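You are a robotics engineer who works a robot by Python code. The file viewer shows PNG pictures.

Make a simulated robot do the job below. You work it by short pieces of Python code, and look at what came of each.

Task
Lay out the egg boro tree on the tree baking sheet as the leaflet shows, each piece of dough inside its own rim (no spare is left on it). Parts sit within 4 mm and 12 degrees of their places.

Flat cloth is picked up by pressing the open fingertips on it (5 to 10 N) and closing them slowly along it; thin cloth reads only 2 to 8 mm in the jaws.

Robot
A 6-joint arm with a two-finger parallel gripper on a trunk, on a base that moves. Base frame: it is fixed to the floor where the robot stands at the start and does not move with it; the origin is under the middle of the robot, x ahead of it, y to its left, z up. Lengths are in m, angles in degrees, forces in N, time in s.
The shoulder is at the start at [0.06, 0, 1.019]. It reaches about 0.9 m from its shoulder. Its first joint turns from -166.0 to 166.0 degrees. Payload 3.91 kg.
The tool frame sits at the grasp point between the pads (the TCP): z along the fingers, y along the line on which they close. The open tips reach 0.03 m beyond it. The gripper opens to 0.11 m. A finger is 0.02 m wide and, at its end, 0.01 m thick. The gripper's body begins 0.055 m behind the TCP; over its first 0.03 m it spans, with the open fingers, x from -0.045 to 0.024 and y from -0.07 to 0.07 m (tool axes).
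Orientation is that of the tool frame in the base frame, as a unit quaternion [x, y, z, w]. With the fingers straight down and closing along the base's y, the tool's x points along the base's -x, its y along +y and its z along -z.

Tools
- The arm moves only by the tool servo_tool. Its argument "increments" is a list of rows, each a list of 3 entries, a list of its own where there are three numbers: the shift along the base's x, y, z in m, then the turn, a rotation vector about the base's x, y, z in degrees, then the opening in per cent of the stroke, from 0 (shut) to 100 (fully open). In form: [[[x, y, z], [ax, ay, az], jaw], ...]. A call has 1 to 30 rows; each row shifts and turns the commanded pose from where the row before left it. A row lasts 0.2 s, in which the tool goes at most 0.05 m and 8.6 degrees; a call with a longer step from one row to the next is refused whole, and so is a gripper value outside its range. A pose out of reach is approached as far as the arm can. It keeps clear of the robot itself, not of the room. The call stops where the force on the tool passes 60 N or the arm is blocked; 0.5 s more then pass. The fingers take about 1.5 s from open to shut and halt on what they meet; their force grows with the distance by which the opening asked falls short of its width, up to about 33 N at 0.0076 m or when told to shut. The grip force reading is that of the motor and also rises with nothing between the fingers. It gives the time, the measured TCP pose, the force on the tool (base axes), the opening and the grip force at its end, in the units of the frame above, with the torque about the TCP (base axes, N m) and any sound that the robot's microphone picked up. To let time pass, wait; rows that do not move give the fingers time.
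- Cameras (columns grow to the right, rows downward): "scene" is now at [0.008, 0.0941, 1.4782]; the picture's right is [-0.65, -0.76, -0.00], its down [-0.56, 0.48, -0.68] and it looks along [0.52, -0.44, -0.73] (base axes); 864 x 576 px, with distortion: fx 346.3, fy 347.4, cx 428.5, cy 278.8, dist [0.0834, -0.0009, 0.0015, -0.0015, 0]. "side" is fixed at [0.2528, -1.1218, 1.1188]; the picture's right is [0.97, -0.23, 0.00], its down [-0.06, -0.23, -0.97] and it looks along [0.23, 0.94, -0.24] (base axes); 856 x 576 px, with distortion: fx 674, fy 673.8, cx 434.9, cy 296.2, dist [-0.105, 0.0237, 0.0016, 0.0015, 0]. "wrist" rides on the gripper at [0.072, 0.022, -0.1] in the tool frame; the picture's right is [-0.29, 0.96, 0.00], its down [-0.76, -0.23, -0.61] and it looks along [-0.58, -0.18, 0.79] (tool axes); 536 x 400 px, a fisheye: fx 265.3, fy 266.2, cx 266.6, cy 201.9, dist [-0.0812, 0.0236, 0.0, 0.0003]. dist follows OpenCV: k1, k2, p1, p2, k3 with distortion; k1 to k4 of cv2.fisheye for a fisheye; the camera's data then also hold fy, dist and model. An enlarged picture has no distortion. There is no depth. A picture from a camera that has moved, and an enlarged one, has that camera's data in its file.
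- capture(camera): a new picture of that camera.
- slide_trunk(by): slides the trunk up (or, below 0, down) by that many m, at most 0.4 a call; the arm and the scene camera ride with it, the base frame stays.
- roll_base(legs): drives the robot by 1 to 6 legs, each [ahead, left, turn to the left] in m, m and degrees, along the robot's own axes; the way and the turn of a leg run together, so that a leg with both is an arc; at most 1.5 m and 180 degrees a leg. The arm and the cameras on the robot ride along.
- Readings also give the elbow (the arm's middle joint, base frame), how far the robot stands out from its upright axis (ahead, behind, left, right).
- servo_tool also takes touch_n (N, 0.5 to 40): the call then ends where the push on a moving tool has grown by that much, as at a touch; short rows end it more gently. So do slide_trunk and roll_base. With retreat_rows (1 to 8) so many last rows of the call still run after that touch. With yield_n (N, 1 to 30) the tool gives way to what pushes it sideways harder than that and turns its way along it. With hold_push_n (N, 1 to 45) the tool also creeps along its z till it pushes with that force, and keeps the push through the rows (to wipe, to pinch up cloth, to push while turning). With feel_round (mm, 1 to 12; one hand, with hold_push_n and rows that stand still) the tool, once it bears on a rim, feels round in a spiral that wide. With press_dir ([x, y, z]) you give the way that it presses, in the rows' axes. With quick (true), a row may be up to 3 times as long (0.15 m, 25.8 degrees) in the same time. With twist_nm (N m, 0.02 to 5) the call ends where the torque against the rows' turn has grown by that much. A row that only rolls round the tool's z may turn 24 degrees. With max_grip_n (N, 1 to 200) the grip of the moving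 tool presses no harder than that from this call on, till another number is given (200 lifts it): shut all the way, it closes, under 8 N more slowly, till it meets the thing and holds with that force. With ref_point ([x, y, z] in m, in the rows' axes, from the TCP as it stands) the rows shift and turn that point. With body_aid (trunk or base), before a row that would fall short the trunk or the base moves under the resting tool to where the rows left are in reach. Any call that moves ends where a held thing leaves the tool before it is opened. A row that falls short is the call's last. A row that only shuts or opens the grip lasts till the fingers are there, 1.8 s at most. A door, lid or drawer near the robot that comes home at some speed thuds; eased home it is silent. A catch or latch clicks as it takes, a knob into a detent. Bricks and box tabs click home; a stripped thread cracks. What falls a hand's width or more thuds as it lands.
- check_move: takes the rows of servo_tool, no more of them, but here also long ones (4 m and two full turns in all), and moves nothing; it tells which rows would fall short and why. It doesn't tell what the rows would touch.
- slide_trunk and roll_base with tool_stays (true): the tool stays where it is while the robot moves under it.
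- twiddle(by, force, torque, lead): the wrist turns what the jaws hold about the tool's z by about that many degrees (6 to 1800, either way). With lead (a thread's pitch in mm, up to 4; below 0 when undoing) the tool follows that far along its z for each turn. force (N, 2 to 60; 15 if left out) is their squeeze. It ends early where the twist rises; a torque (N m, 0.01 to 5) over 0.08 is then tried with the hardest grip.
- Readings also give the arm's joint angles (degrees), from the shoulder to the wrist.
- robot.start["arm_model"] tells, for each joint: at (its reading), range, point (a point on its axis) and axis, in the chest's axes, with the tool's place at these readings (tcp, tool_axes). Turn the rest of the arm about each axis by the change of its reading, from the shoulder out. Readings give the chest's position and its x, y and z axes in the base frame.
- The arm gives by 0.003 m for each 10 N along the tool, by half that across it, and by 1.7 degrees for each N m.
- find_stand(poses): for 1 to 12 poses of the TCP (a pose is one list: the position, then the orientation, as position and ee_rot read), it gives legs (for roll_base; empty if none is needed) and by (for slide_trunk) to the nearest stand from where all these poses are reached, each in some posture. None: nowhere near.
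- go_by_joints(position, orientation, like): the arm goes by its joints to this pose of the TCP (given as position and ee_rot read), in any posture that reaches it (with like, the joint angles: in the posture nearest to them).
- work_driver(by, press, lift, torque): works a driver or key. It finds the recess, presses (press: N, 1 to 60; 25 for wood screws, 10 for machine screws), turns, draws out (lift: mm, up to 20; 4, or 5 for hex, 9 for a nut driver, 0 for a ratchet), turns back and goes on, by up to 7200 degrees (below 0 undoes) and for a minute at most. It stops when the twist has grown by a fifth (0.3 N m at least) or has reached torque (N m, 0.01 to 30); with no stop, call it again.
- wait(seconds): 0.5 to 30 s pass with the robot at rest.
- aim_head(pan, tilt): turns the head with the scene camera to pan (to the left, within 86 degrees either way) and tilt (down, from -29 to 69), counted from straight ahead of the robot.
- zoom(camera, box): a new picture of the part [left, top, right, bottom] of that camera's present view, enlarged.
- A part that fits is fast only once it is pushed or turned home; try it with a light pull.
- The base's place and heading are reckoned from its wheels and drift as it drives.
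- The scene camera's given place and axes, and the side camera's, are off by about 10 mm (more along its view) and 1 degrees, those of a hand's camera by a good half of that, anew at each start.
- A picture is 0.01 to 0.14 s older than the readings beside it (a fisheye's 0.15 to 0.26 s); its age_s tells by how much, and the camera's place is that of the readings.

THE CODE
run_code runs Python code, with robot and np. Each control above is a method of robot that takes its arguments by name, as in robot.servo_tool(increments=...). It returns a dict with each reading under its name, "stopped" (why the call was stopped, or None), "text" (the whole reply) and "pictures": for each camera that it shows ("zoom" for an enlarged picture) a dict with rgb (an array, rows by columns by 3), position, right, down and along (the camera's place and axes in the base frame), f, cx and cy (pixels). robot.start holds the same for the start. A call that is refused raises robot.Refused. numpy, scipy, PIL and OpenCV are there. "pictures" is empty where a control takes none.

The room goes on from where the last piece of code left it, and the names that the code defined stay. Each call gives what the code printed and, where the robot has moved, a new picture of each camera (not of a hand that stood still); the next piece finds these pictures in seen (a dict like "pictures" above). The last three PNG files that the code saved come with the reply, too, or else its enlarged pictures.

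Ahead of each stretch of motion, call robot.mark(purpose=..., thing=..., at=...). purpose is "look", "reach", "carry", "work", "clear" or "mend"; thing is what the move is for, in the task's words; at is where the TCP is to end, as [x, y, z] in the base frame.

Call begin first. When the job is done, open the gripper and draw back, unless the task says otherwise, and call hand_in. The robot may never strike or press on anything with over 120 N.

Request:
begin()

```text
The code runs in /workdir/runs/start0.
clock: 0.0
position: [0.1027, -0.4052, 1.0393]
ee_rot: [-0.001, 1.0, 0.0, 0.0]
ft_force: [0.3, -0.1, 0.0]
torque: [-0.01, 0.01, 0.01]
gripper_width: 0.1102
gripper_force: 0.0
joint angles: [84.0, 19.7, 0.0, 87.5, 0.0, 72.8, -84.0]
elbow: [0.0707, -0.0945, 1.3717]
trunk travel left (down, up): [-0.459, 0.131]
robot x, y, heading: [0.0001, 0.0007, 0.5]
stands out: [0.296, 0.296, 0.296, 0.475]
chest position: [-0.0001, 0.0002, 1.0186]
chest axes: [[1.0, 0.0, 0.0002], [0.0, 1.0, 0.0004], [-0.0002, -0.0004, 1.0]]
head pan, tilt: [-40.4, 47.2]
at 0 s; pictures: scene, wrist, side
```

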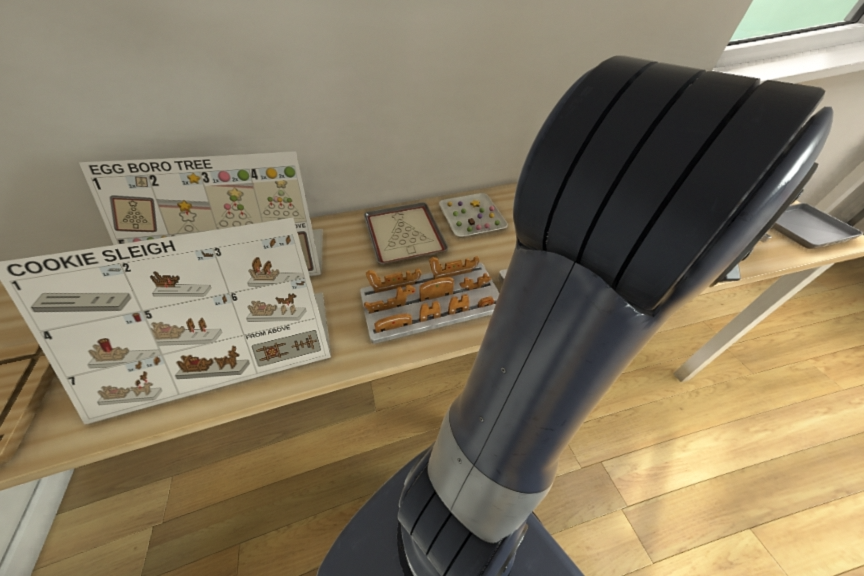

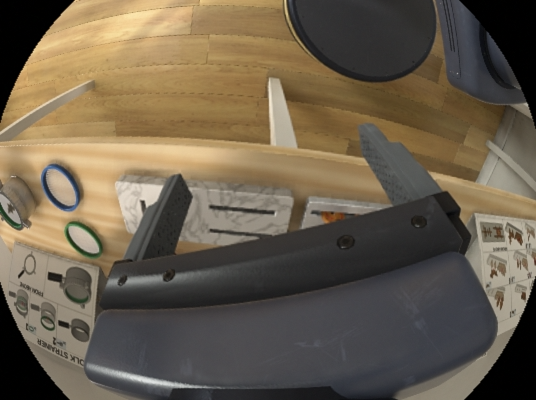

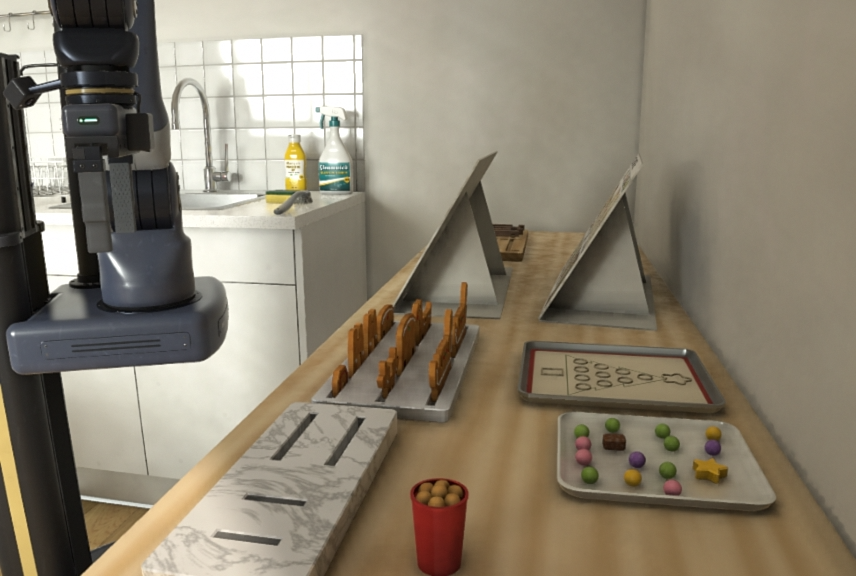

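```python
from PIL import Image
import cv2
print(robot.start.keys())
print(robot.start['arm_model'])
for k,v in robot.start['pictures'].items(): print(k,{a:b for a,b in v.items() if a!='rgb'})
def Z(cam,box,name=None):
    r=robot.zoom(camera=cam,box=box)
    p=r['pictures']['zoom']
    if name: Image.fromarray(p['rgb']).save(name)
    return p
p=Z('scene',[70,140,330,290],'a.png')
print({a:b for a,b in p.items() if a!='rgb'},p['rgb'].shape)
p=Z('scene',[355,180,515,280],'b.png')
p=Z('side',[500,325,790,520],'c.png')
```

```text
dict_keys(['stopped', 'text', 'clock', 'position', 'ee_rot', 'ft_force', 'torque', 'gripper_width', 'gripper_force', 'joint angles', 'elbow', 'trunk travel left (down, up)', 'robot x, y, heading', 'stands out', 'chest position', 'chest axes', 'head pan, tilt', 'pictures', 'arm_model'])
{'at': [83.99, 19.7, 0.0, 87.51, 0.0, 72.8, -83.99], 'range': [[-164.0, 164.0], [-84.0, 118.0], [0.0, 0.0], [2.0, 152.0], [-164.0, 164.0], [-115.0, 115.0], [-172.0, 172.0]], 'point': [[0.0602, 0.0003, -0.1655], [0.0602, 0.0004, 0.0001], [0.0641, -0.0362, 0.103], [0.0702, -0.0934, 0.353], [0.08, -0.1868, 0.2925], [0.1028, -0.4038, 0.225], [0.1028, -0.4039, 0.155]], 'axis': [[-0.0002, -0.0004, -1.0], [0.9945, 0.1047, -0.0002], [0.0, 0.0, 0.0], [0.9945, 0.1047, -0.0002], [0.0999, -0.9501, -0.2955], [0.9945, 0.1047, -0.0003], [-0.0003, -0.0003, -1.0]], 'slides': [False, False, False, False, False, False, False], 'tcp': [0.1027, -0.4039, 0.02], 'tool_axes': [[-1.0, 0.0, 0.0003], [0.0, 1.0, -0.0003], [-0.0003, -0.0003, -1.0]]}
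scene {'position': array([0.008 , 0.0941, 1.4782]), 'right': array([-6.483e-01, -7.613e-01, -4.000e-04]), 'down': array([-0.5583,  0.4758, -0.6796]), 'along': array([ 0.5176, -0.4404, -0.7336]), 'f': 346.3, 'cx': 428.5, 'cy': 278.8, 'fy': 347.4, 'dist': array([ 0.0834, -0.0009,  0.0015, -0.0015,  0.    ]), 'model': 'radial', 'age_s': 0.031}
wrist {'position': array([ 0.0313, -0.3842,  1.1396]), 'right': array([0.2892, 0.9573, 0.002 ]), 'down': array([ 0.7604, -0.231 ,  0.6071]), 'along': array([ 0.5816, -0.174 , -0.7946]), 'f': 265.3, 'cx': 266.6, 'cy': 201.9, 'fy': 266.2, 'dist': array([-0.0812,  0.0236,  0.    ,  0.0003]), 'model': 'fisheye', 'age_s': 0.182}
side {'position': array([ 0.2528, -1.1218,  1.1188]), 'right': array([ 0.9728, -0.2318,  0.    ]), 'down': array([-0.0557, -0.2339, -0.9707]), 'along': array([ 0.225 ,  0.9442, -0.2405]), 'f': 674.0, 'cx': 434.9, 'cy': 296.2, 'fy': 673.8, 'dist': array([-0.105 ,  0.0237,  0.0016,  0.0015,  0.    ]), 'model': 'radial', 'age_s': 0.046}
{'position': array([0.008 , 0.0941, 1.4782]), 'right': array([-6.483e-01, -7.613e-01, -4.000e-04]), 'down': array([-0.5583,  0.4758, -0.6796]), 'along': array([ 0.5176, -0.4404, -0.7336]), 'f': 1271.4, 'cx': 1218.3, 'cy': 517.0, 'age_s': 0.031} (576, 864, 3)
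at 0 s; pictures: a.png, b.png, c.png
```

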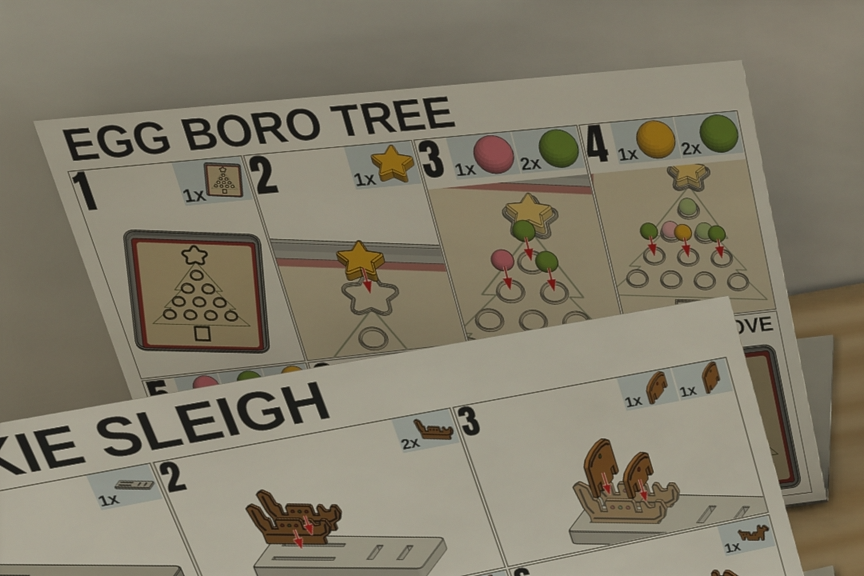

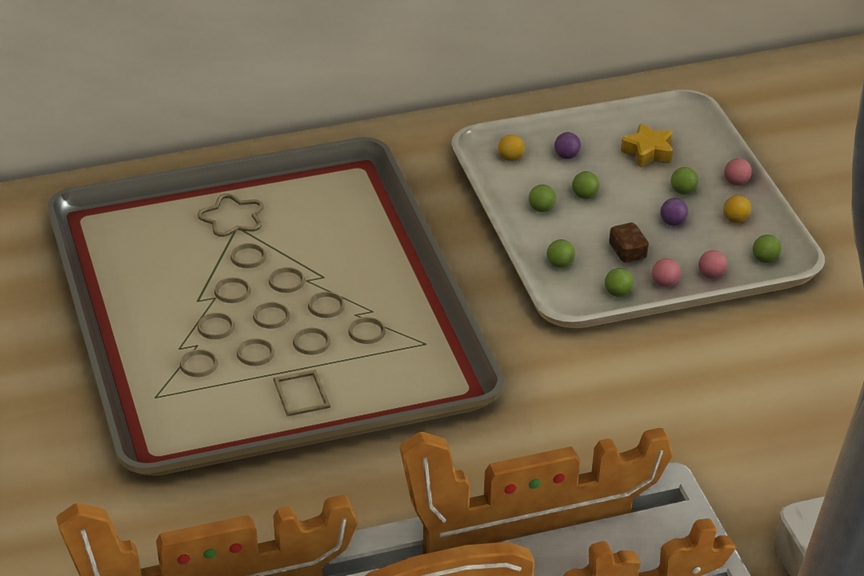

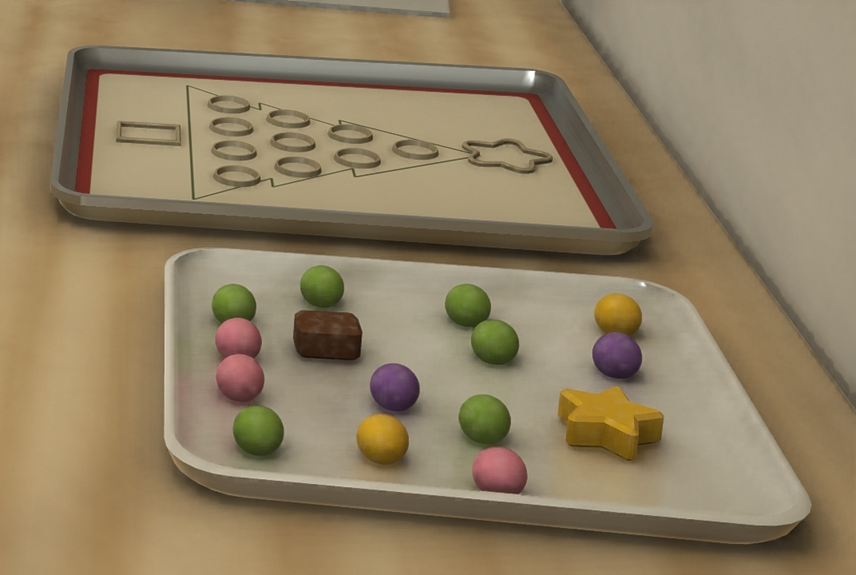

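```python
def ray(p,u,v):
    if 'dist' in p:
        K=np.array([[p['f'],0,p['cx']],[0,p.get('fy',p['f']),p['cy']],[0,0,1]])
        pt=np.array([[[u,v]]],float)
        if p['model']=='fisheye': x,y=cv2.fisheye.undistortPoints(pt,K,np.array(p['dist'],float))[0,0]
        else: x,y=cv2.undistortPointsIter(pt,K,np.array(p['dist'],float),None,None,(3,100,1e-10))[0,0]
    else:
        x=(u-p['cx'])/p['f'];y=(v-p['cy'])/p.get('fy',p['f'])
    d=x*np.array(p['right'])+y*np.array(p['down'])+np.array(p['along'])
    return np.array(p['position']),d/np.linalg.norm(d)
def tri(*rs):
    A=np.zeros((3,3));b=np.zeros(3)
    for o,d in rs:
        M=np.eye(3)-np.outer(d,d);A+=M;b+=M@o
    x=np.linalg.solve(A,b)
    return x,[np.linalg.norm(np.cross(x-o,d)) for o,d in rs]
def onz(p,u,v,z):
    o,d=ray(p,u,v);return o+d*(z-o[2])/d[2]
def proj(p,X):
    X=np.atleast_2d(np.array(X,float));R=np.array([p['right'],p['down'],p['along']])
    c=(X-np.array(p['position']))@R.T
    K=np.array([[p['f'],0,p['cx']],[0,p.get('fy',p['f']),p['cy']],[0,0,1]])
    if 'dist' in p:
        if p['model']=='fisheye': return cv2.fisheye.projectPoints(c[None],np.zeros(3),np.zeros(3),K,np.array(p['dist'],float))[0][0]
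        return cv2.projectPoints(c,np.zeros(3),np.zeros(3),K,np.array(p['dist'],float))[0][:,0]
    return (c/c[:,2:]@K.T)[:,:2]
np.set_printoptions(precision=4,suppress=True,linewidth=150)
pb=Z('scene',[355,180,515,280]);pc=Z('side',[500,325,790,520])
pairs={'y1':((511,147),(618,315)),'v1':((567,145),(617,355)),'g1':((542,197),(467,304)),'g2':((585,184),(495,342)),'g3':((560,253),(322,286)),'g4':((619,281),(234,304)),'p1':((666,272),(238,340)),'p2':((713,264),(240,378)),'g5':((767,248),(258,430)),'y2':((737,208),(382,438)),'v2':((674,211),(394,387)),'g6':((684,180),(484,419)),'p3':((738,171),(499,472)),'ring1':((248,255),(415,149)),'ring7':((198,362),(228,103)),'ring10':((367,329),(237,175))}
for k,(a,b) in pairs.items():
    print(k,*tri(ray(pb,*a),ray(pc,*b)))
S=robot.start['pictures']
print('leaflet top right',*tri(ray(S['scene'],296,151),ray(S['side'],639,154)))
print('sleigh top right',*tri(ray(S['scene'],293,218),ray(S['side'],497,152)))
print('sleigh bot right',*tri(ray(S['scene'],330,358),ray(S['side'],391,309)))
print('leaflet bot right',*tri(ray(S['scene'],321,274),ray(S['side'],540,316)))
Z('side',[500,140,700,340],'a.png')
Z('scene',[195,160,315,240],'b.png')
```

```text
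y1 [ 0.6832 -0.5712  0.8139] [np.float64(0.0004733399460032507), np.float64(0.0004733399460033623)]
v1 [ 0.6632 -0.5986  0.8137] [np.float64(0.0003574330146823482), np.float64(0.00035743301468239873)]
g1 [ 0.6347 -0.5509  0.8142] [np.float64(0.0005051424312858864), np.float64(0.0005051424312855977)]
g2 [ 0.6281 -0.5795  0.8136] [np.float64(0.0004985806236539194), np.float64(0.0004985806236539018)]
g3 [ 0.5909 -0.5235  0.8136] [np.float64(0.0003698459048520156), np.float64(0.0003698459048518407)]
g4 [ 0.5515 -0.5309  0.8139] [np.float64(0.0002701132395232535), np.float64(0.0002701132395233257)]
p1 [ 0.5406 -0.5571  0.8134] [np.float64(0.00022284133519520586), np.float64(0.00022284133519525772)]
p2 [ 0.5289 -0.5828  0.813 ] [np.float64(6.685120950024808e-05), np.float64(6.685120950016122e-05)]
g5 [ 0.5189 -0.6167  0.813 ] [np.float64(5.101638419634749e-05), np.float64(5.101638419637257e-05)]
y2 [ 0.5549 -0.6309  0.8134] [np.float64(0.00018674888333829998), np.float64(0.00018674888333825265)]
v2 [ 0.5764 -0.6009  0.8133] [np.float64(0.00035547902773515837), np.float64(0.0003554790277352283)]
g6 [ 0.5935 -0.6272  0.8133] [np.float64(0.0003014348871941906), np.float64(0.00030143488719409434)]
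p3 [ 0.5791 -0.6581  0.8134] [np.float64(0.00010800788899630445), np.float64(0.00010800788899620994)]
ring1 [ 0.7078 -0.3911  0.8093] [np.float64(0.000712295838041055), np.float64(0.0007122958380408633)]
ring7 [ 0.6517 -0.3149  0.8099] [np.float64(0.0008352320350173504), np.float64(0.0008352320350176252)]
ring10 [ 0.6149 -0.4016  0.8091] [np.float64(0.0005933994186354856), np.float64(0.000593399418635576)]
leaflet top right [ 0.7992 -0.1756  1.0812] [np.float64(0.004820935501320541), np.float64(0.004820935501320269)]
sleigh top right [ 0.6001 -0.0633  1.073 ] [np.float64(0.014217273575248159), np.float64(0.014217273575248547)]
sleigh bot right [0.4408 0.0042 0.8126] [np.float64(0.001525328090583832), np.float64(0.0015253280905836969)]
leaflet bot right [ 0.6763 -0.1019  0.813 ] [np.float64(0.00180039773364632), np.float64(0.0018003977336465626)]
at 0 s; pictures: a.png, b.png
```

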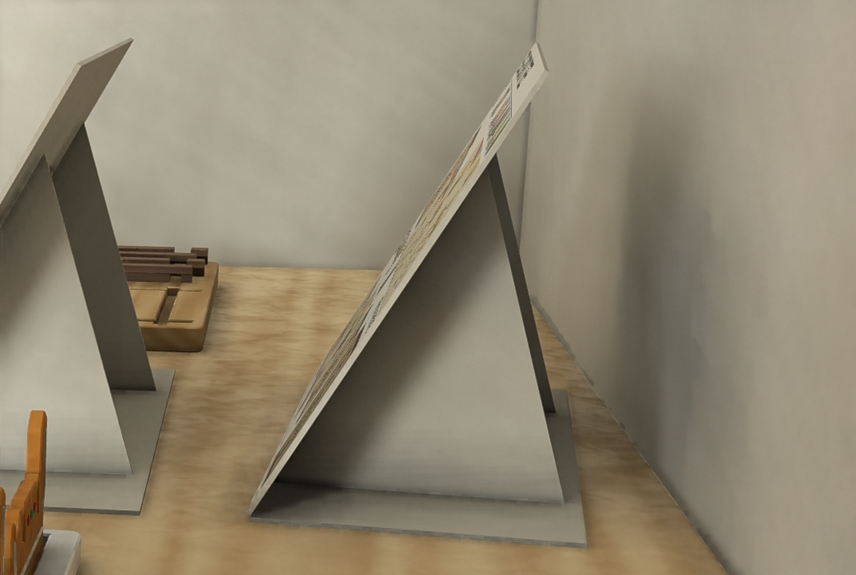

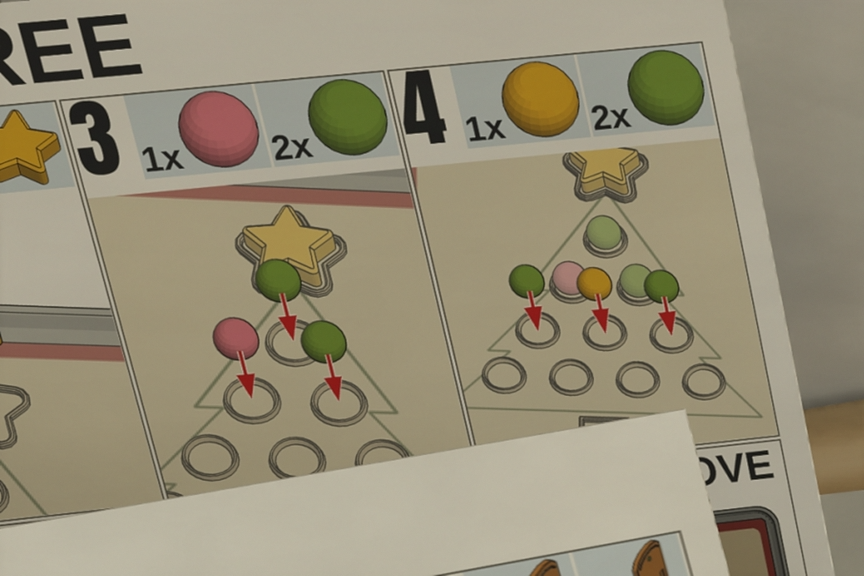

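```python
for uv in [(0,478),(200,418),(440,354),(760,270),(860,251)]:
    print(uv,onz(S['scene'],*uv,0.80))
for uv in [(85,574),(300,368),(420,252)]:
    print(uv,onz(S['side'],*uv,0.80))
print('wall',[onz(S['side'],*uv,0.80) for uv in [(850,545),(700,335)]])
print('leg',onz(S['wrist'],273,79,0.0),onz(S['wrist'],92,84,0.0),onz(S['scene'],682,378,0.0))
print('edge wrist',[onz(S['wrist'],*uv,0.80) for uv in [(100,140),(270,147),(450,178)]])
from scipy.spatial.transform import Rotation as Rot
def quat(yaw):
    return (Rot.from_euler('z',yaw,degrees=True)*Rot.from_quat([0,1,0,0])).as_quat().tolist()
poses=[[0.74,-0.405,0.835]+quat(-23),[0.74,-0.405,0.92]+quat(-23),[0.683,-0.571,0.835]+quat(-23),[0.579,-0.658,0.835]+quat(-23),[0.64,-0.64,0.835]+quat(-23),[0.65,-0.315,0.835]+quat(-23)]
try:
    print(robot.find_stand(poses=poses)['text'])
except Exception as e: print(e)
Z('side',[0,0,300,400],'a.png')
Image.fromarray(S['wrist']['rgb']).resize((1072,800),Image.LANCZOS).save('b.png')
```

```text
(0, 478) [0.603  0.4948 0.8   ]
(200, 418) [0.4946 0.2444 0.8   ]
(440, 354) [ 0.2977 -0.1857  0.8   ]
(760, 270) [-0.0415 -0.9822  0.8   ]
(860, 251) [-0.1655 -1.2332  0.8   ]
(85, 574) [ 0.0937 -0.6527  0.8   ]
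(300, 368) [ 0.2742 -0.2279  0.8   ]
(420, 252) [0.6264 0.618  0.8   ]
wall [array([ 0.6833, -0.7578,  0.8   ]), array([ 0.9076, -0.2222,  0.8   ])]
leg [ 0.2414 -0.4166  0.    ] [-0.1108 -1.2647  0.    ] [-0.1349 -1.2643  0.    ]
edge wrist [array([ 0.0793, -0.6824,  0.8   ]), array([ 0.1881, -0.4258,  0.8   ]), array([ 0.3261, -0.1123,  0.8   ])]
legs: [[0.375, -0.075, 0.0], [0.0, 0.0, -15.0]]
by: -0.2
at 0 s; pictures: scene, wrist, side, a.png, b.png
```

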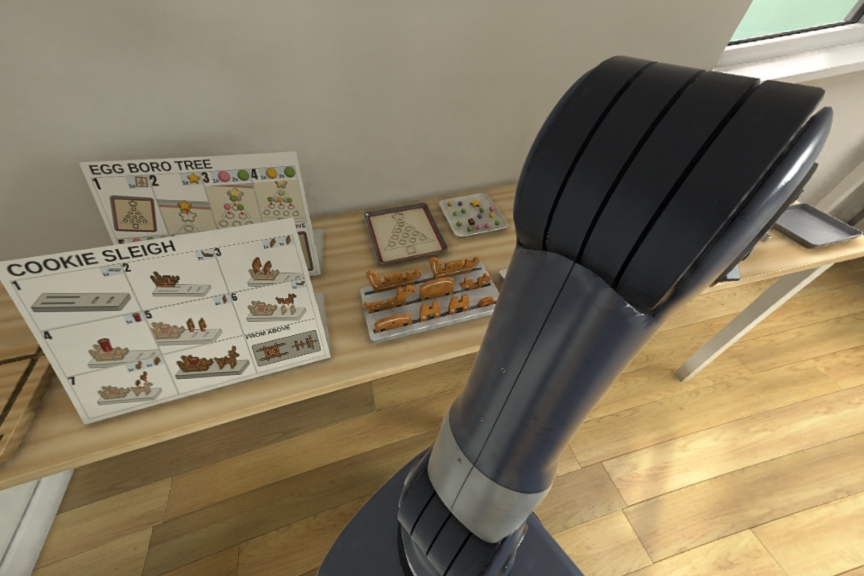

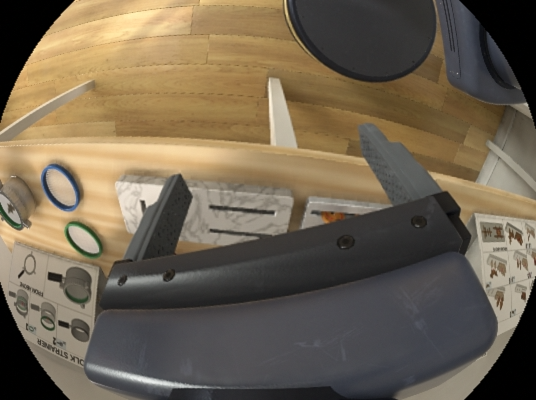

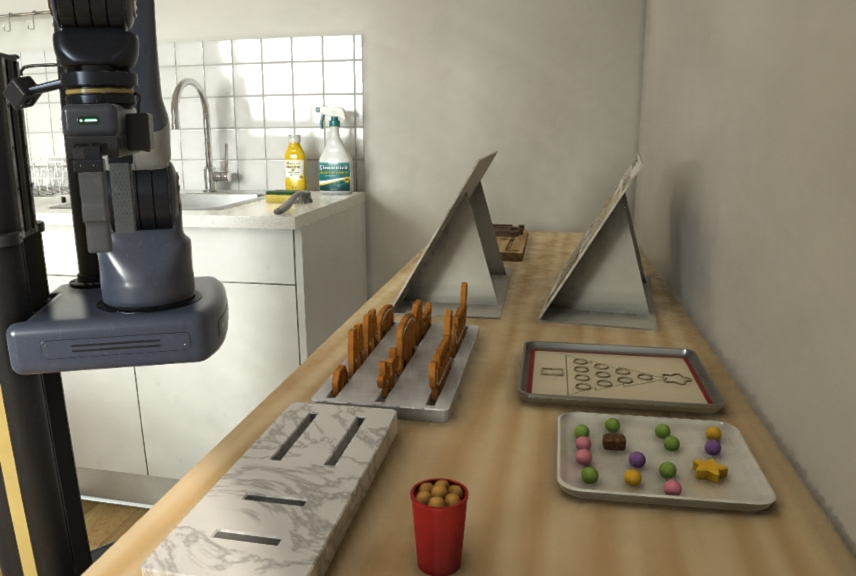

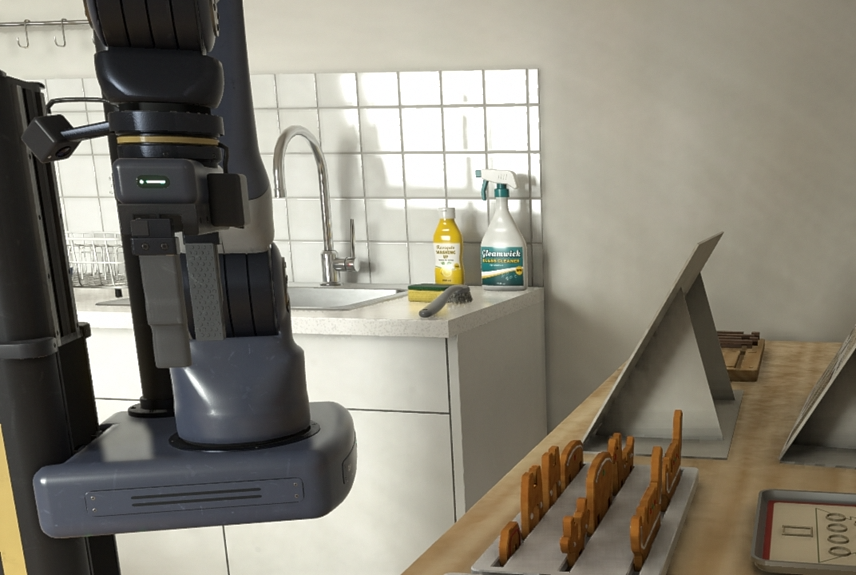

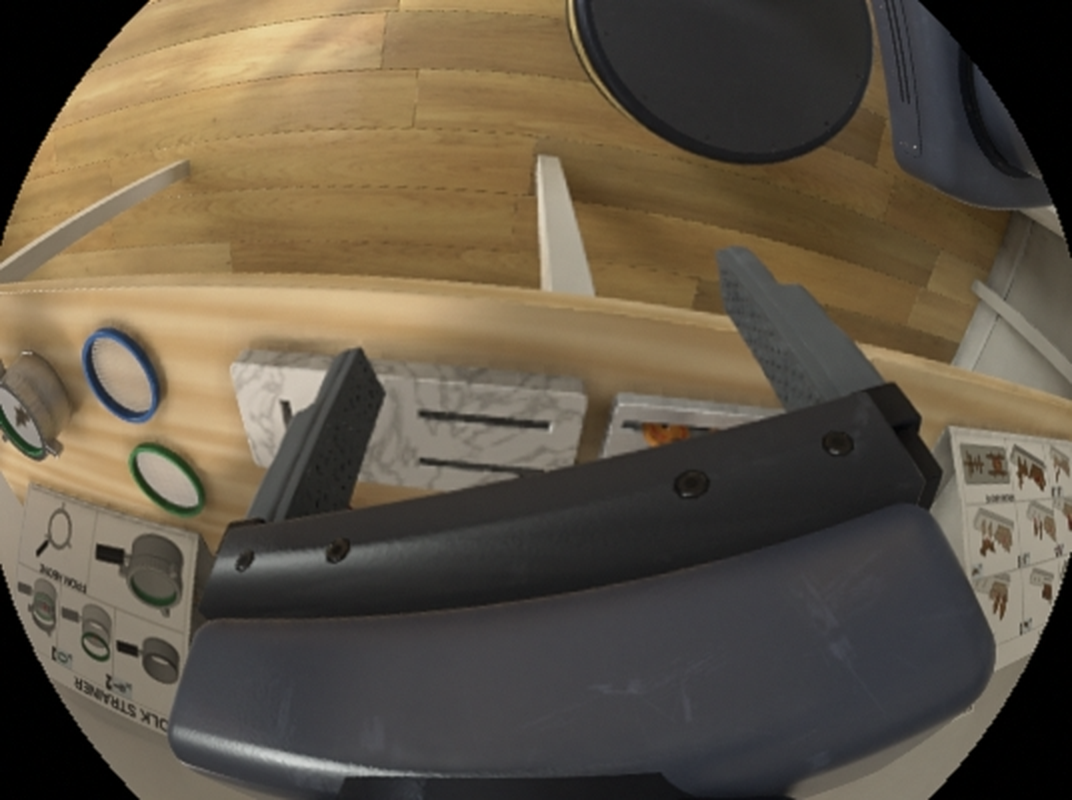

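```python
th=np.radians(-23);F=np.array([np.cos(th),np.sin(th),0]);L=np.array([-np.sin(th),np.cos(th),0])
def T(x): x=np.array(x);return np.array([x@F,x@L,x[2]])
for uv in [(319,572),(345,525),(380,487),(425,452),(535,517),(583,574)]:
    print('platform',uv,onz(S['scene'],*uv,0.84))
for uv in [(10,330),(15,373),(205,360),(222,300),(228,320)]:
    o,d=ray(S['side'],*uv);print(uv,o+d*(-0.13-o[1])/d[1])
for uv in [(568,0),(580,60),(620,115),(690,152),(760,163),(830,135),(868,80),(872,20)]:
    print('base',[ (z,round(float(np.linalg.norm(onz(S['wrist'],uv[0]/2,uv[1]/2,z)[:2])),3)) for z in (0.0,0.1,0.2,0.3)])
for uv in [(537,155),(559,157)]:
    print('leg',T(onz(S['wrist'],uv[0]/2,uv[1]/2,0)))
for uv in [(541,290),(553,291),(594,295)]:
    o,d=ray(S['wrist'],uv[0]/2,uv[1]/2)
    print('leg up',[T(o+d*(f-o@F)/(d@F)) for f in (0.385,0.43)])
print('cookie top',T(tri(ray(S['scene'],369,271),ray(S['side'],464,283))[0]))
print('rack',[T(onz(S['scene'],*uv,0.81)) for uv in [(370,341),(360,288),(480,259)]])
pw=Z('wrist',[230,0,450,160],'a.png')
```

```text
platform (319, 572) [0.1419 0.1757 0.84  ]
platform (345, 525) [0.1622 0.1245 0.84  ]
platform (380, 487) [0.1671 0.0594 0.84  ]
platform (425, 452) [ 0.1587 -0.0264  0.84  ]
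platform (535, 517) [-0.0137 -0.0969  0.84  ]
platform (583, 574) [-0.091  -0.0969  0.84  ]
(10, 330) [-0.1307 -0.13    0.8531]
(15, 373) [-0.1333 -0.13    0.7886]
(205, 360) [ 0.137  -0.13    0.7887]
(222, 300) [ 0.1686 -0.13    0.879 ]
(228, 320) [ 0.175  -0.13    0.8482]
base [(0.0, 0.286), (0.1, 0.292), (0.2, 0.298), (0.3, 0.306)]
base [(0.0, 0.287), (0.1, 0.296), (0.2, 0.304), (0.3, 0.313)]
base [(0.0, 0.3), (0.1, 0.302), (0.2, 0.306), (0.3, 0.311)]
base [(0.0, 0.317), (0.1, 0.305), (0.2, 0.295), (0.3, 0.29)]
base [(0.0, 0.359), (0.1, 0.326), (0.2, 0.297), (0.3, 0.274)]
base [(0.0, 0.408), (0.1, 0.353), (0.2, 0.3), (0.3, 0.252)]
base [(0.0, 0.45), (0.1, 0.38), (0.2, 0.312), (0.3, 0.245)]
base [(0.0, 0.468), (0.1, 0.394), (0.2, 0.319), (0.3, 0.244)]
leg [ 0.3803 -0.3091  0.    ]
leg [ 0.3793 -0.2618  0.    ]
leg up [array([ 0.385 , -0.3109,  0.6949]), array([ 0.43  , -0.3043,  0.5978])]
leg up [array([ 0.385 , -0.2998,  0.6945]), array([ 0.43  , -0.2907,  0.5973])]
leg up [array([ 0.385 , -0.261 ,  0.6933]), array([ 0.43  , -0.2435,  0.5959])]
cookie top [0.5499 0.0531 0.8944]
rack [array([0.4197, 0.0867, 0.81  ]), array([0.5834, 0.0814, 0.81  ]), array([ 0.5897, -0.2539,  0.81  ])]
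at 0 s; pictures: a.png
```

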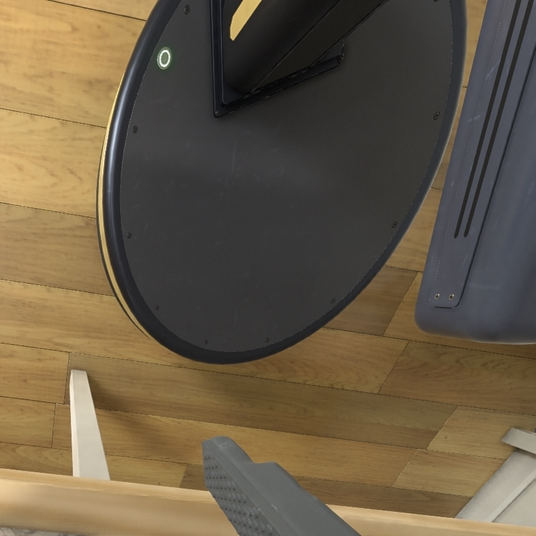

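```python
robot.mark(purpose='reach',thing='star of dough on the tray',at=[0.005,-0.444,1.16])
r=robot.slide_trunk(by=0.12);print(r['text'])
r=robot.roll_base(legs=[[0.2147,0,-41.6]]);print(r['text'])
robot.mark(purpose='look',thing='egg boro tree leaflet and baking sheet',at=list(r['position']))
r=robot.aim_head(pan=15,tilt=52);print(r['text'])
```

```text
clock: 2.0
position: [0.103, -0.4047, 1.1577]
ee_rot: [-0.001, 1.0, 0.001, 0.0]
ft_force: [-0.3, 0.2, 0.5]
torque: [0.03, -0.01, -0.01]
gripper_width: 0.1102
gripper_force: 0.1
joint angles: [84.0, 19.8, 0.0, 87.5, 0.0, 72.7, -84.0]
elbow: [0.07, -0.0947, 1.4907]
trunk travel left (down, up): [-0.579, 0.011]
robot x, y, heading: [0.0001, 0.0007, 0.5]
stands out: [0.296, 0.296, 0.296, 0.475]
chest position: [-0.0006, -0.0, 1.1388]
chest axes: [[1.0, 0.0, 0.0002], [0.0, 1.0, 0.0004], [-0.0002, -0.0004, 1.0]]
head pan, tilt: [-40.4, 47.2]
clock: 4.4
position: [-0.0018, -0.4424, 1.1581]
ee_rot: [0.363, 0.932, 0.0, 0.0]
ft_force: [0.5, 0.0, -0.6]
torque: [0.0, -0.02, 0.04]
gripper_width: 0.1102
gripper_force: 0.2
joint angles: [84.0, 19.7, 0.0, 87.5, 0.0, 72.8, -84.0]
elbow: [0.1875, -0.1911, 1.4907]
trunk travel left (down, up): [-0.579, 0.011]
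robot x, y, heading: [0.1971, -0.0789, -42.5]
stands out: [0.296, 0.296, 0.296, 0.475]
chest position: [0.1972, -0.0751, 1.1394]
chest axes: [[0.7364, -0.6765, 0.0004], [0.6765, 0.7364, 0.0004], [-0.0005, 0.0, 1.0]]
head pan, tilt: [-40.4, 47.2]
clock: 6.1
position: [-0.0015, -0.4425, 1.1582]
ee_rot: [0.363, 0.932, 0.001, 0.0]
ft_force: [-0.3, -0.9, 0.1]
torque: [0.01, 0.01, 0.02]
gripper_width: 0.1102
gripper_force: 0.1
joint angles: [84.0, 19.7, 0.0, 87.5, 0.0, 72.8, -84.0]
elbow: [0.1875, -0.1911, 1.4907]
trunk travel left (down, up): [-0.579, 0.011]
robot x, y, heading: [0.197, -0.0788, -42.4]
stands out: [0.296, 0.296, 0.296, 0.475]
chest position: [0.1972, -0.0751, 1.1394]
chest axes: [[0.7368, -0.6761, 0.0002], [0.6761, 0.7368, 0.0004], [-0.0004, -0.0001, 1.0]]
head pan, tilt: [15.0, 51.9]
at 6 s; pictures: scene, wrist, side
```

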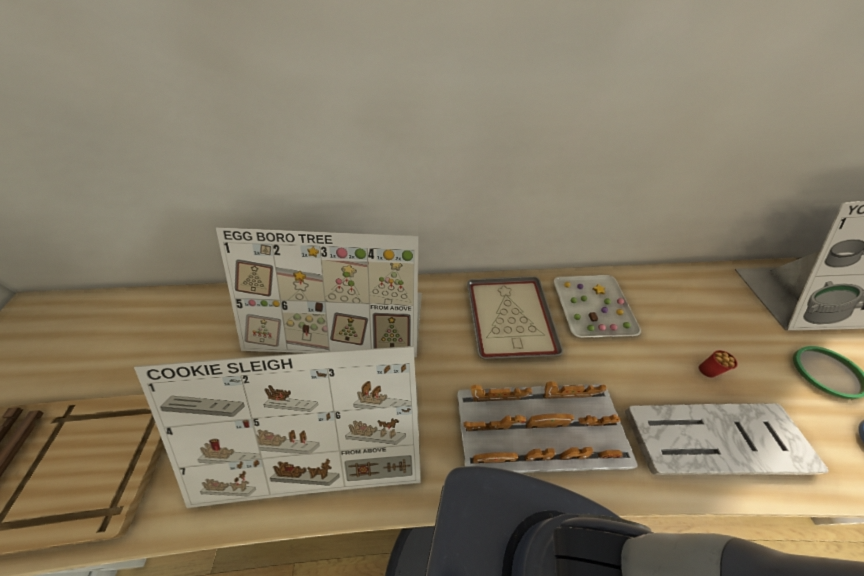

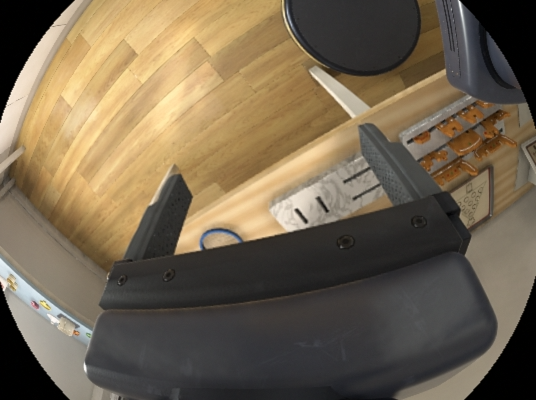

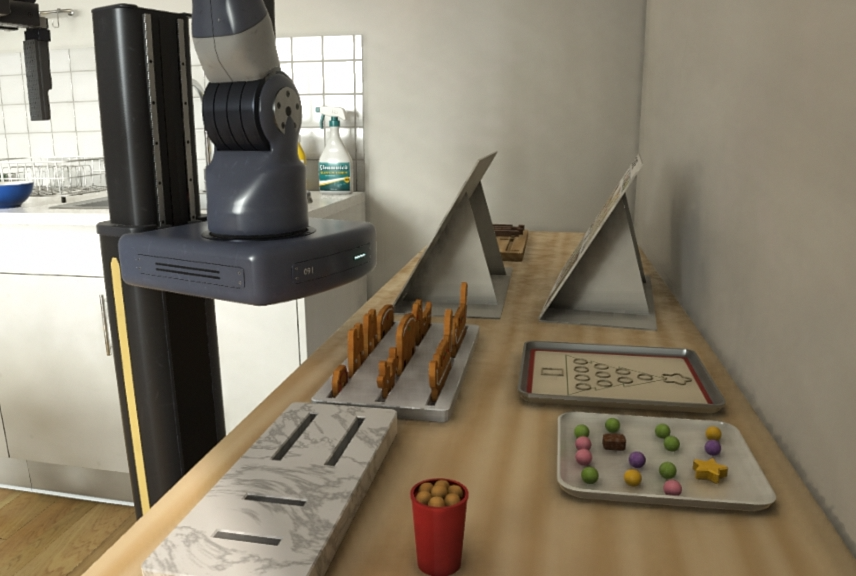

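```python
Z('scene',[212,220,428,360],'a.png')
Z('scene',[230,290,332,358],'b.png')
Z('scene',[325,295,421,359],'c.png')
```

```text
at 6 s; pictures: a.png, b.png, c.png
```

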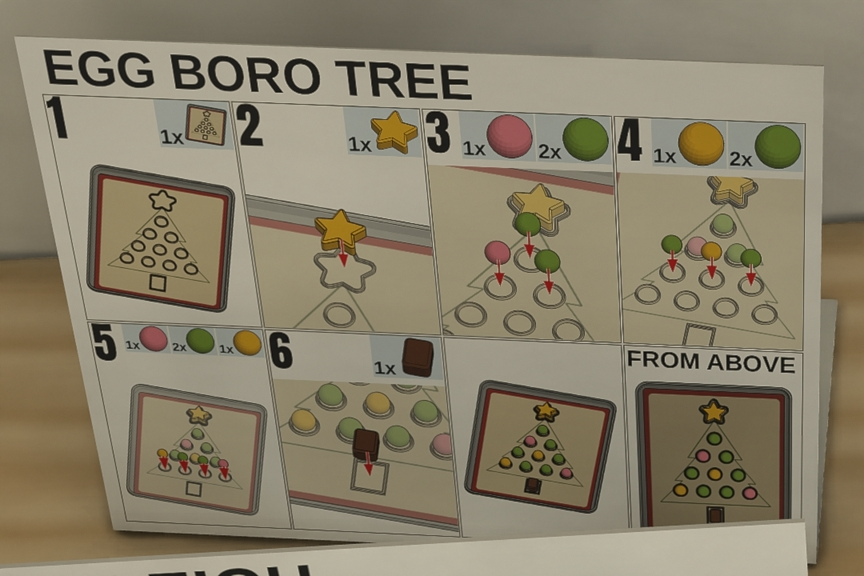

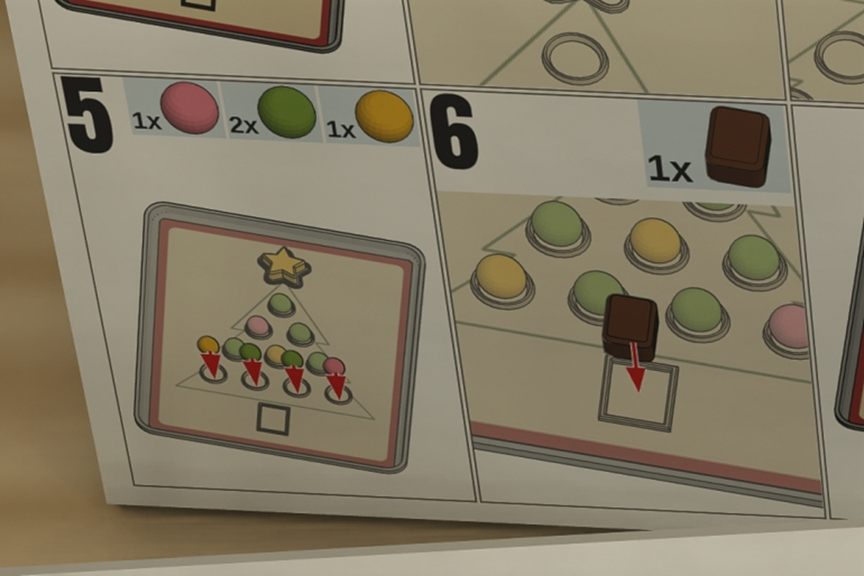

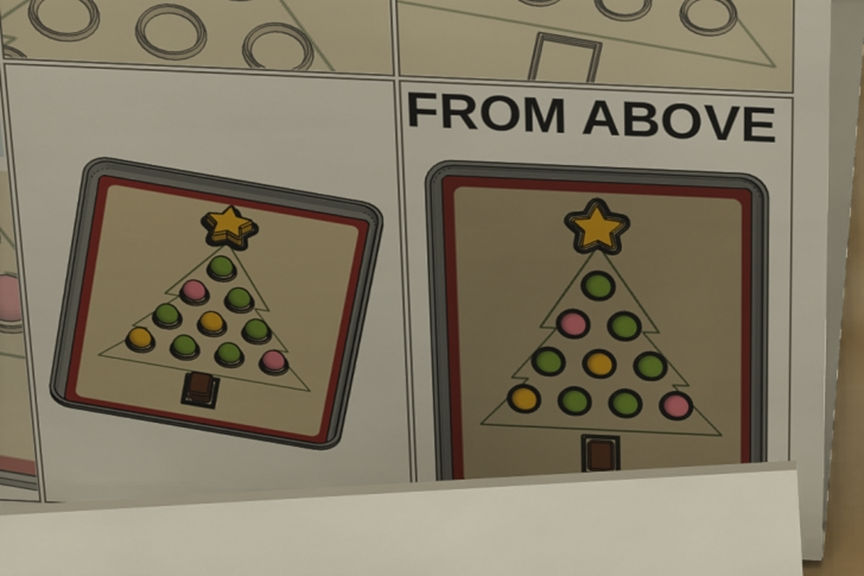

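```python
sc_sheet=Z('scene',[455,272,575,362],'a.png')
sc_tray=Z('scene',[548,270,648,342],'b.png')
sd_tray=Z('side',[560,400,740,510],'c.png')
sd_sheet=Z('side',[530,325,705,425])
for p in (sc_sheet,sc_tray,sd_tray,sd_sheet): print({a:b for a,b in p.items() if a!='rgb'})
```

```text
{'position': array([0.3305, 0.0387, 1.591 ]), 'right': array([-0.4626, -0.8866, -0.0003]), 'down': array([-0.6975,  0.3642, -0.6171]), 'along': array([ 0.5472, -0.2853, -0.7869]), 'f': 2235.4, 'cx': -120.3, 'cy': 43.5, 'age_s': 0.031}
{'position': array([0.3305, 0.0387, 1.591 ]), 'right': array([-0.4626, -0.8866, -0.0003]), 'down': array([-0.6975,  0.3642, -0.6171]), 'along': array([ 0.5472, -0.2853, -0.7869]), 'f': 2812.2, 'cx': -914.7, 'cy': 70.7, 'age_s': 0.031}
{'position': array([ 0.2528, -1.1218,  1.1188]), 'right': array([ 0.9728, -0.2318,  0.    ]), 'down': array([-0.0557, -0.2339, -0.9707]), 'along': array([ 0.225 ,  0.9442, -0.2405]), 'f': 3066.5, 'cx': -572.0, 'cy': -450.1, 'age_s': 0.046}
{'position': array([ 0.2528, -1.1218,  1.1188]), 'right': array([ 0.9728, -0.2318,  0.    ]), 'down': array([-0.0557, -0.2339, -0.9707]), 'along': array([ 0.225 ,  0.9442, -0.2405]), 'f': 3209.7, 'cx': -453.6, 'cy': -93.3, 'age_s': 0.046}
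at 6 s; pictures: a.png, b.png, c.png
```

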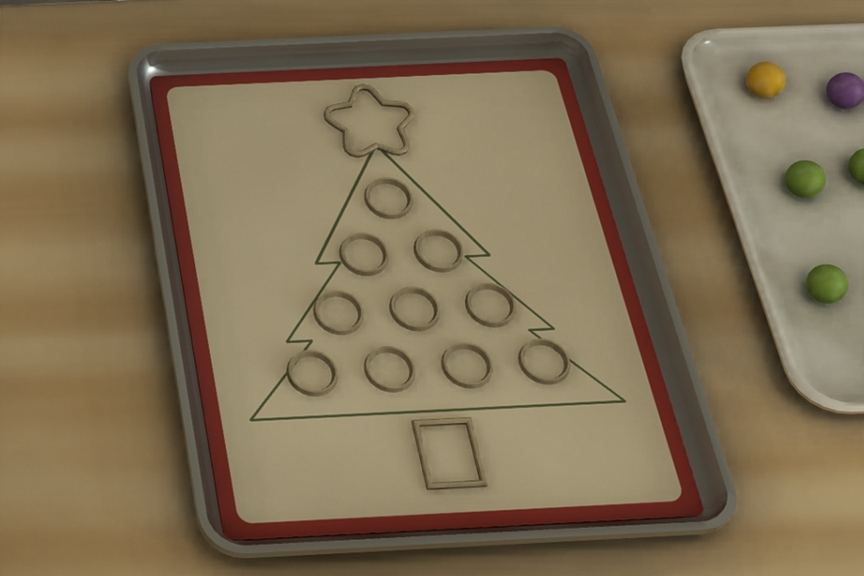

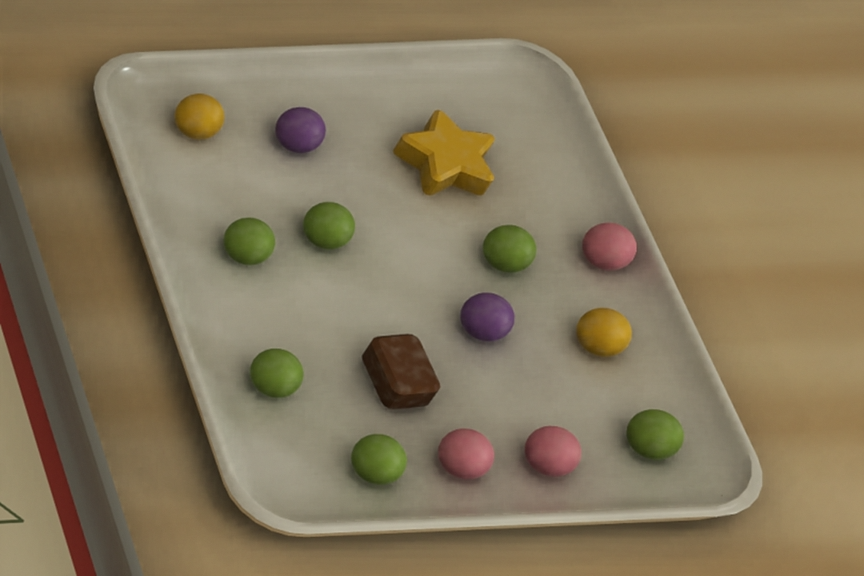

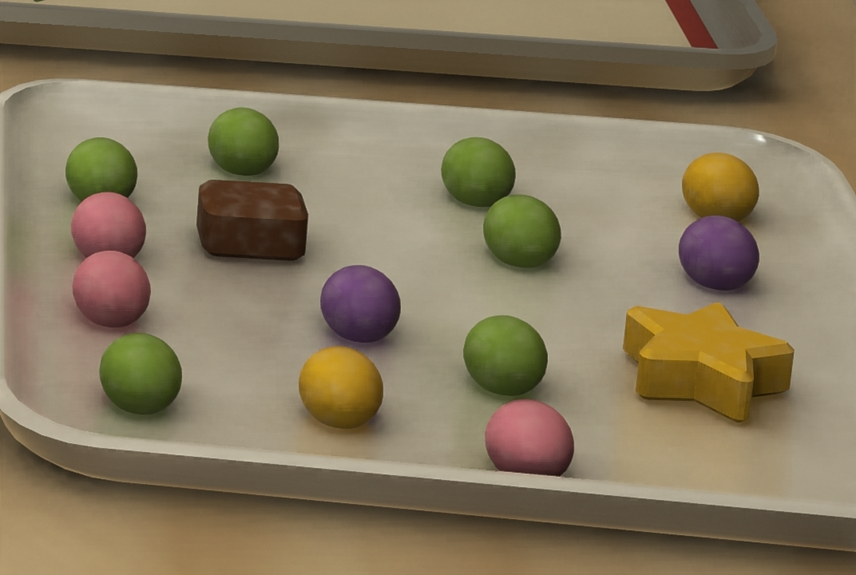

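```python
B={'y1':((199.5,116),(720.5,187)),'v1':((300.5,129.5),(719,252.5)),'g1':((249,241),(478,172)),'g2':((329.5,225),(522,231)),'g3':((276.5,372.5),(243.5,141.5)),'g4':((378.5,458.5),(101.5,172)),'p1':((466.5,453.5),(108.5,228.5)),'p2':((553,450.5),(111.5,288.5)),'g5':((654.5,434),(141,373)),'y2':((604,331.5),(341,387)),'v2':((487.5,316.5),(360.5,303.5)),'g6':((509.5,248),(505.5,355)),'p3':((609.5,246),(529.5,441))}
P0={}
for k,(a,b) in B.items():
    x,e=tri(ray(sc_tray,*a),ray(sd_tray,*b));P0[k]=x
    print(k,x,T(x),round(e[0]*1000,2))
o,d1=ray(sd_tray,100,373);o,d2=ray(sd_tray,182,373);print('dia',np.arccos(d1@d2)*np.linalg.norm(P0['g5']-o))
Image.fromarray(sd_sheet['rgb']).save('a.png')
wz=Z('wrist',[120,90,450,290],'b.png')
print({a:b for a,b in wz.items() if a!='rgb'})
sdf=Z('side',[0,0,140,140],'c.png')
```

```text
y1 [ 0.6762 -0.5767  0.8157] [ 0.8478 -0.2667  0.8157] 2.53
v1 [ 0.6559 -0.6041  0.8155] [ 0.8398 -0.2997  0.8155] 2.82
g1 [ 0.6284 -0.5562  0.8151] [ 0.7958 -0.2665  0.8151] 2.78
g2 [ 0.6211 -0.5848  0.8152] [ 0.8002 -0.2957  0.8152] 2.99
g3 [ 0.5849 -0.5286  0.8148] [ 0.7449 -0.2581  0.8148] 2.95
g4 [ 0.5459 -0.5353  0.8145] [ 0.7116 -0.2795  0.8145] 3.25
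p1 [ 0.5347 -0.5616  0.8145] [ 0.7116 -0.308   0.8145] 3.59
p2 [ 0.523  -0.5869  0.8144] [ 0.7108 -0.3359  0.8144] 3.8
g5 [ 0.5129 -0.6205  0.8142] [ 0.7146 -0.3708  0.8142] 4.15
y2 [ 0.5483 -0.6354  0.8146] [ 0.753  -0.3706  0.8146] 3.89
v2 [ 0.5699 -0.6056  0.8147] [ 0.7613 -0.3348  0.8147] 3.56
g6 [ 0.5867 -0.6321  0.8149] [ 0.787  -0.3526  0.8149] 3.52
p3 [ 0.5721 -0.6626  0.815 ] [ 0.7856 -0.3864  0.815 ] 3.88
dia 0.01577532004985488
{'position': array([-0.0393, -0.3781,  1.2588]), 'right': array([0.8612, 0.5084, 0.0028]), 'down': array([ 0.402 , -0.6845,  0.6082]), 'along': array([ 0.3111, -0.5226, -0.7938]), 'f': 321.5, 'cx': 224.2, 'cy': 291.0, 'age_s': 0.182}
at 6 s; pictures: a.png, b.png, c.png
```

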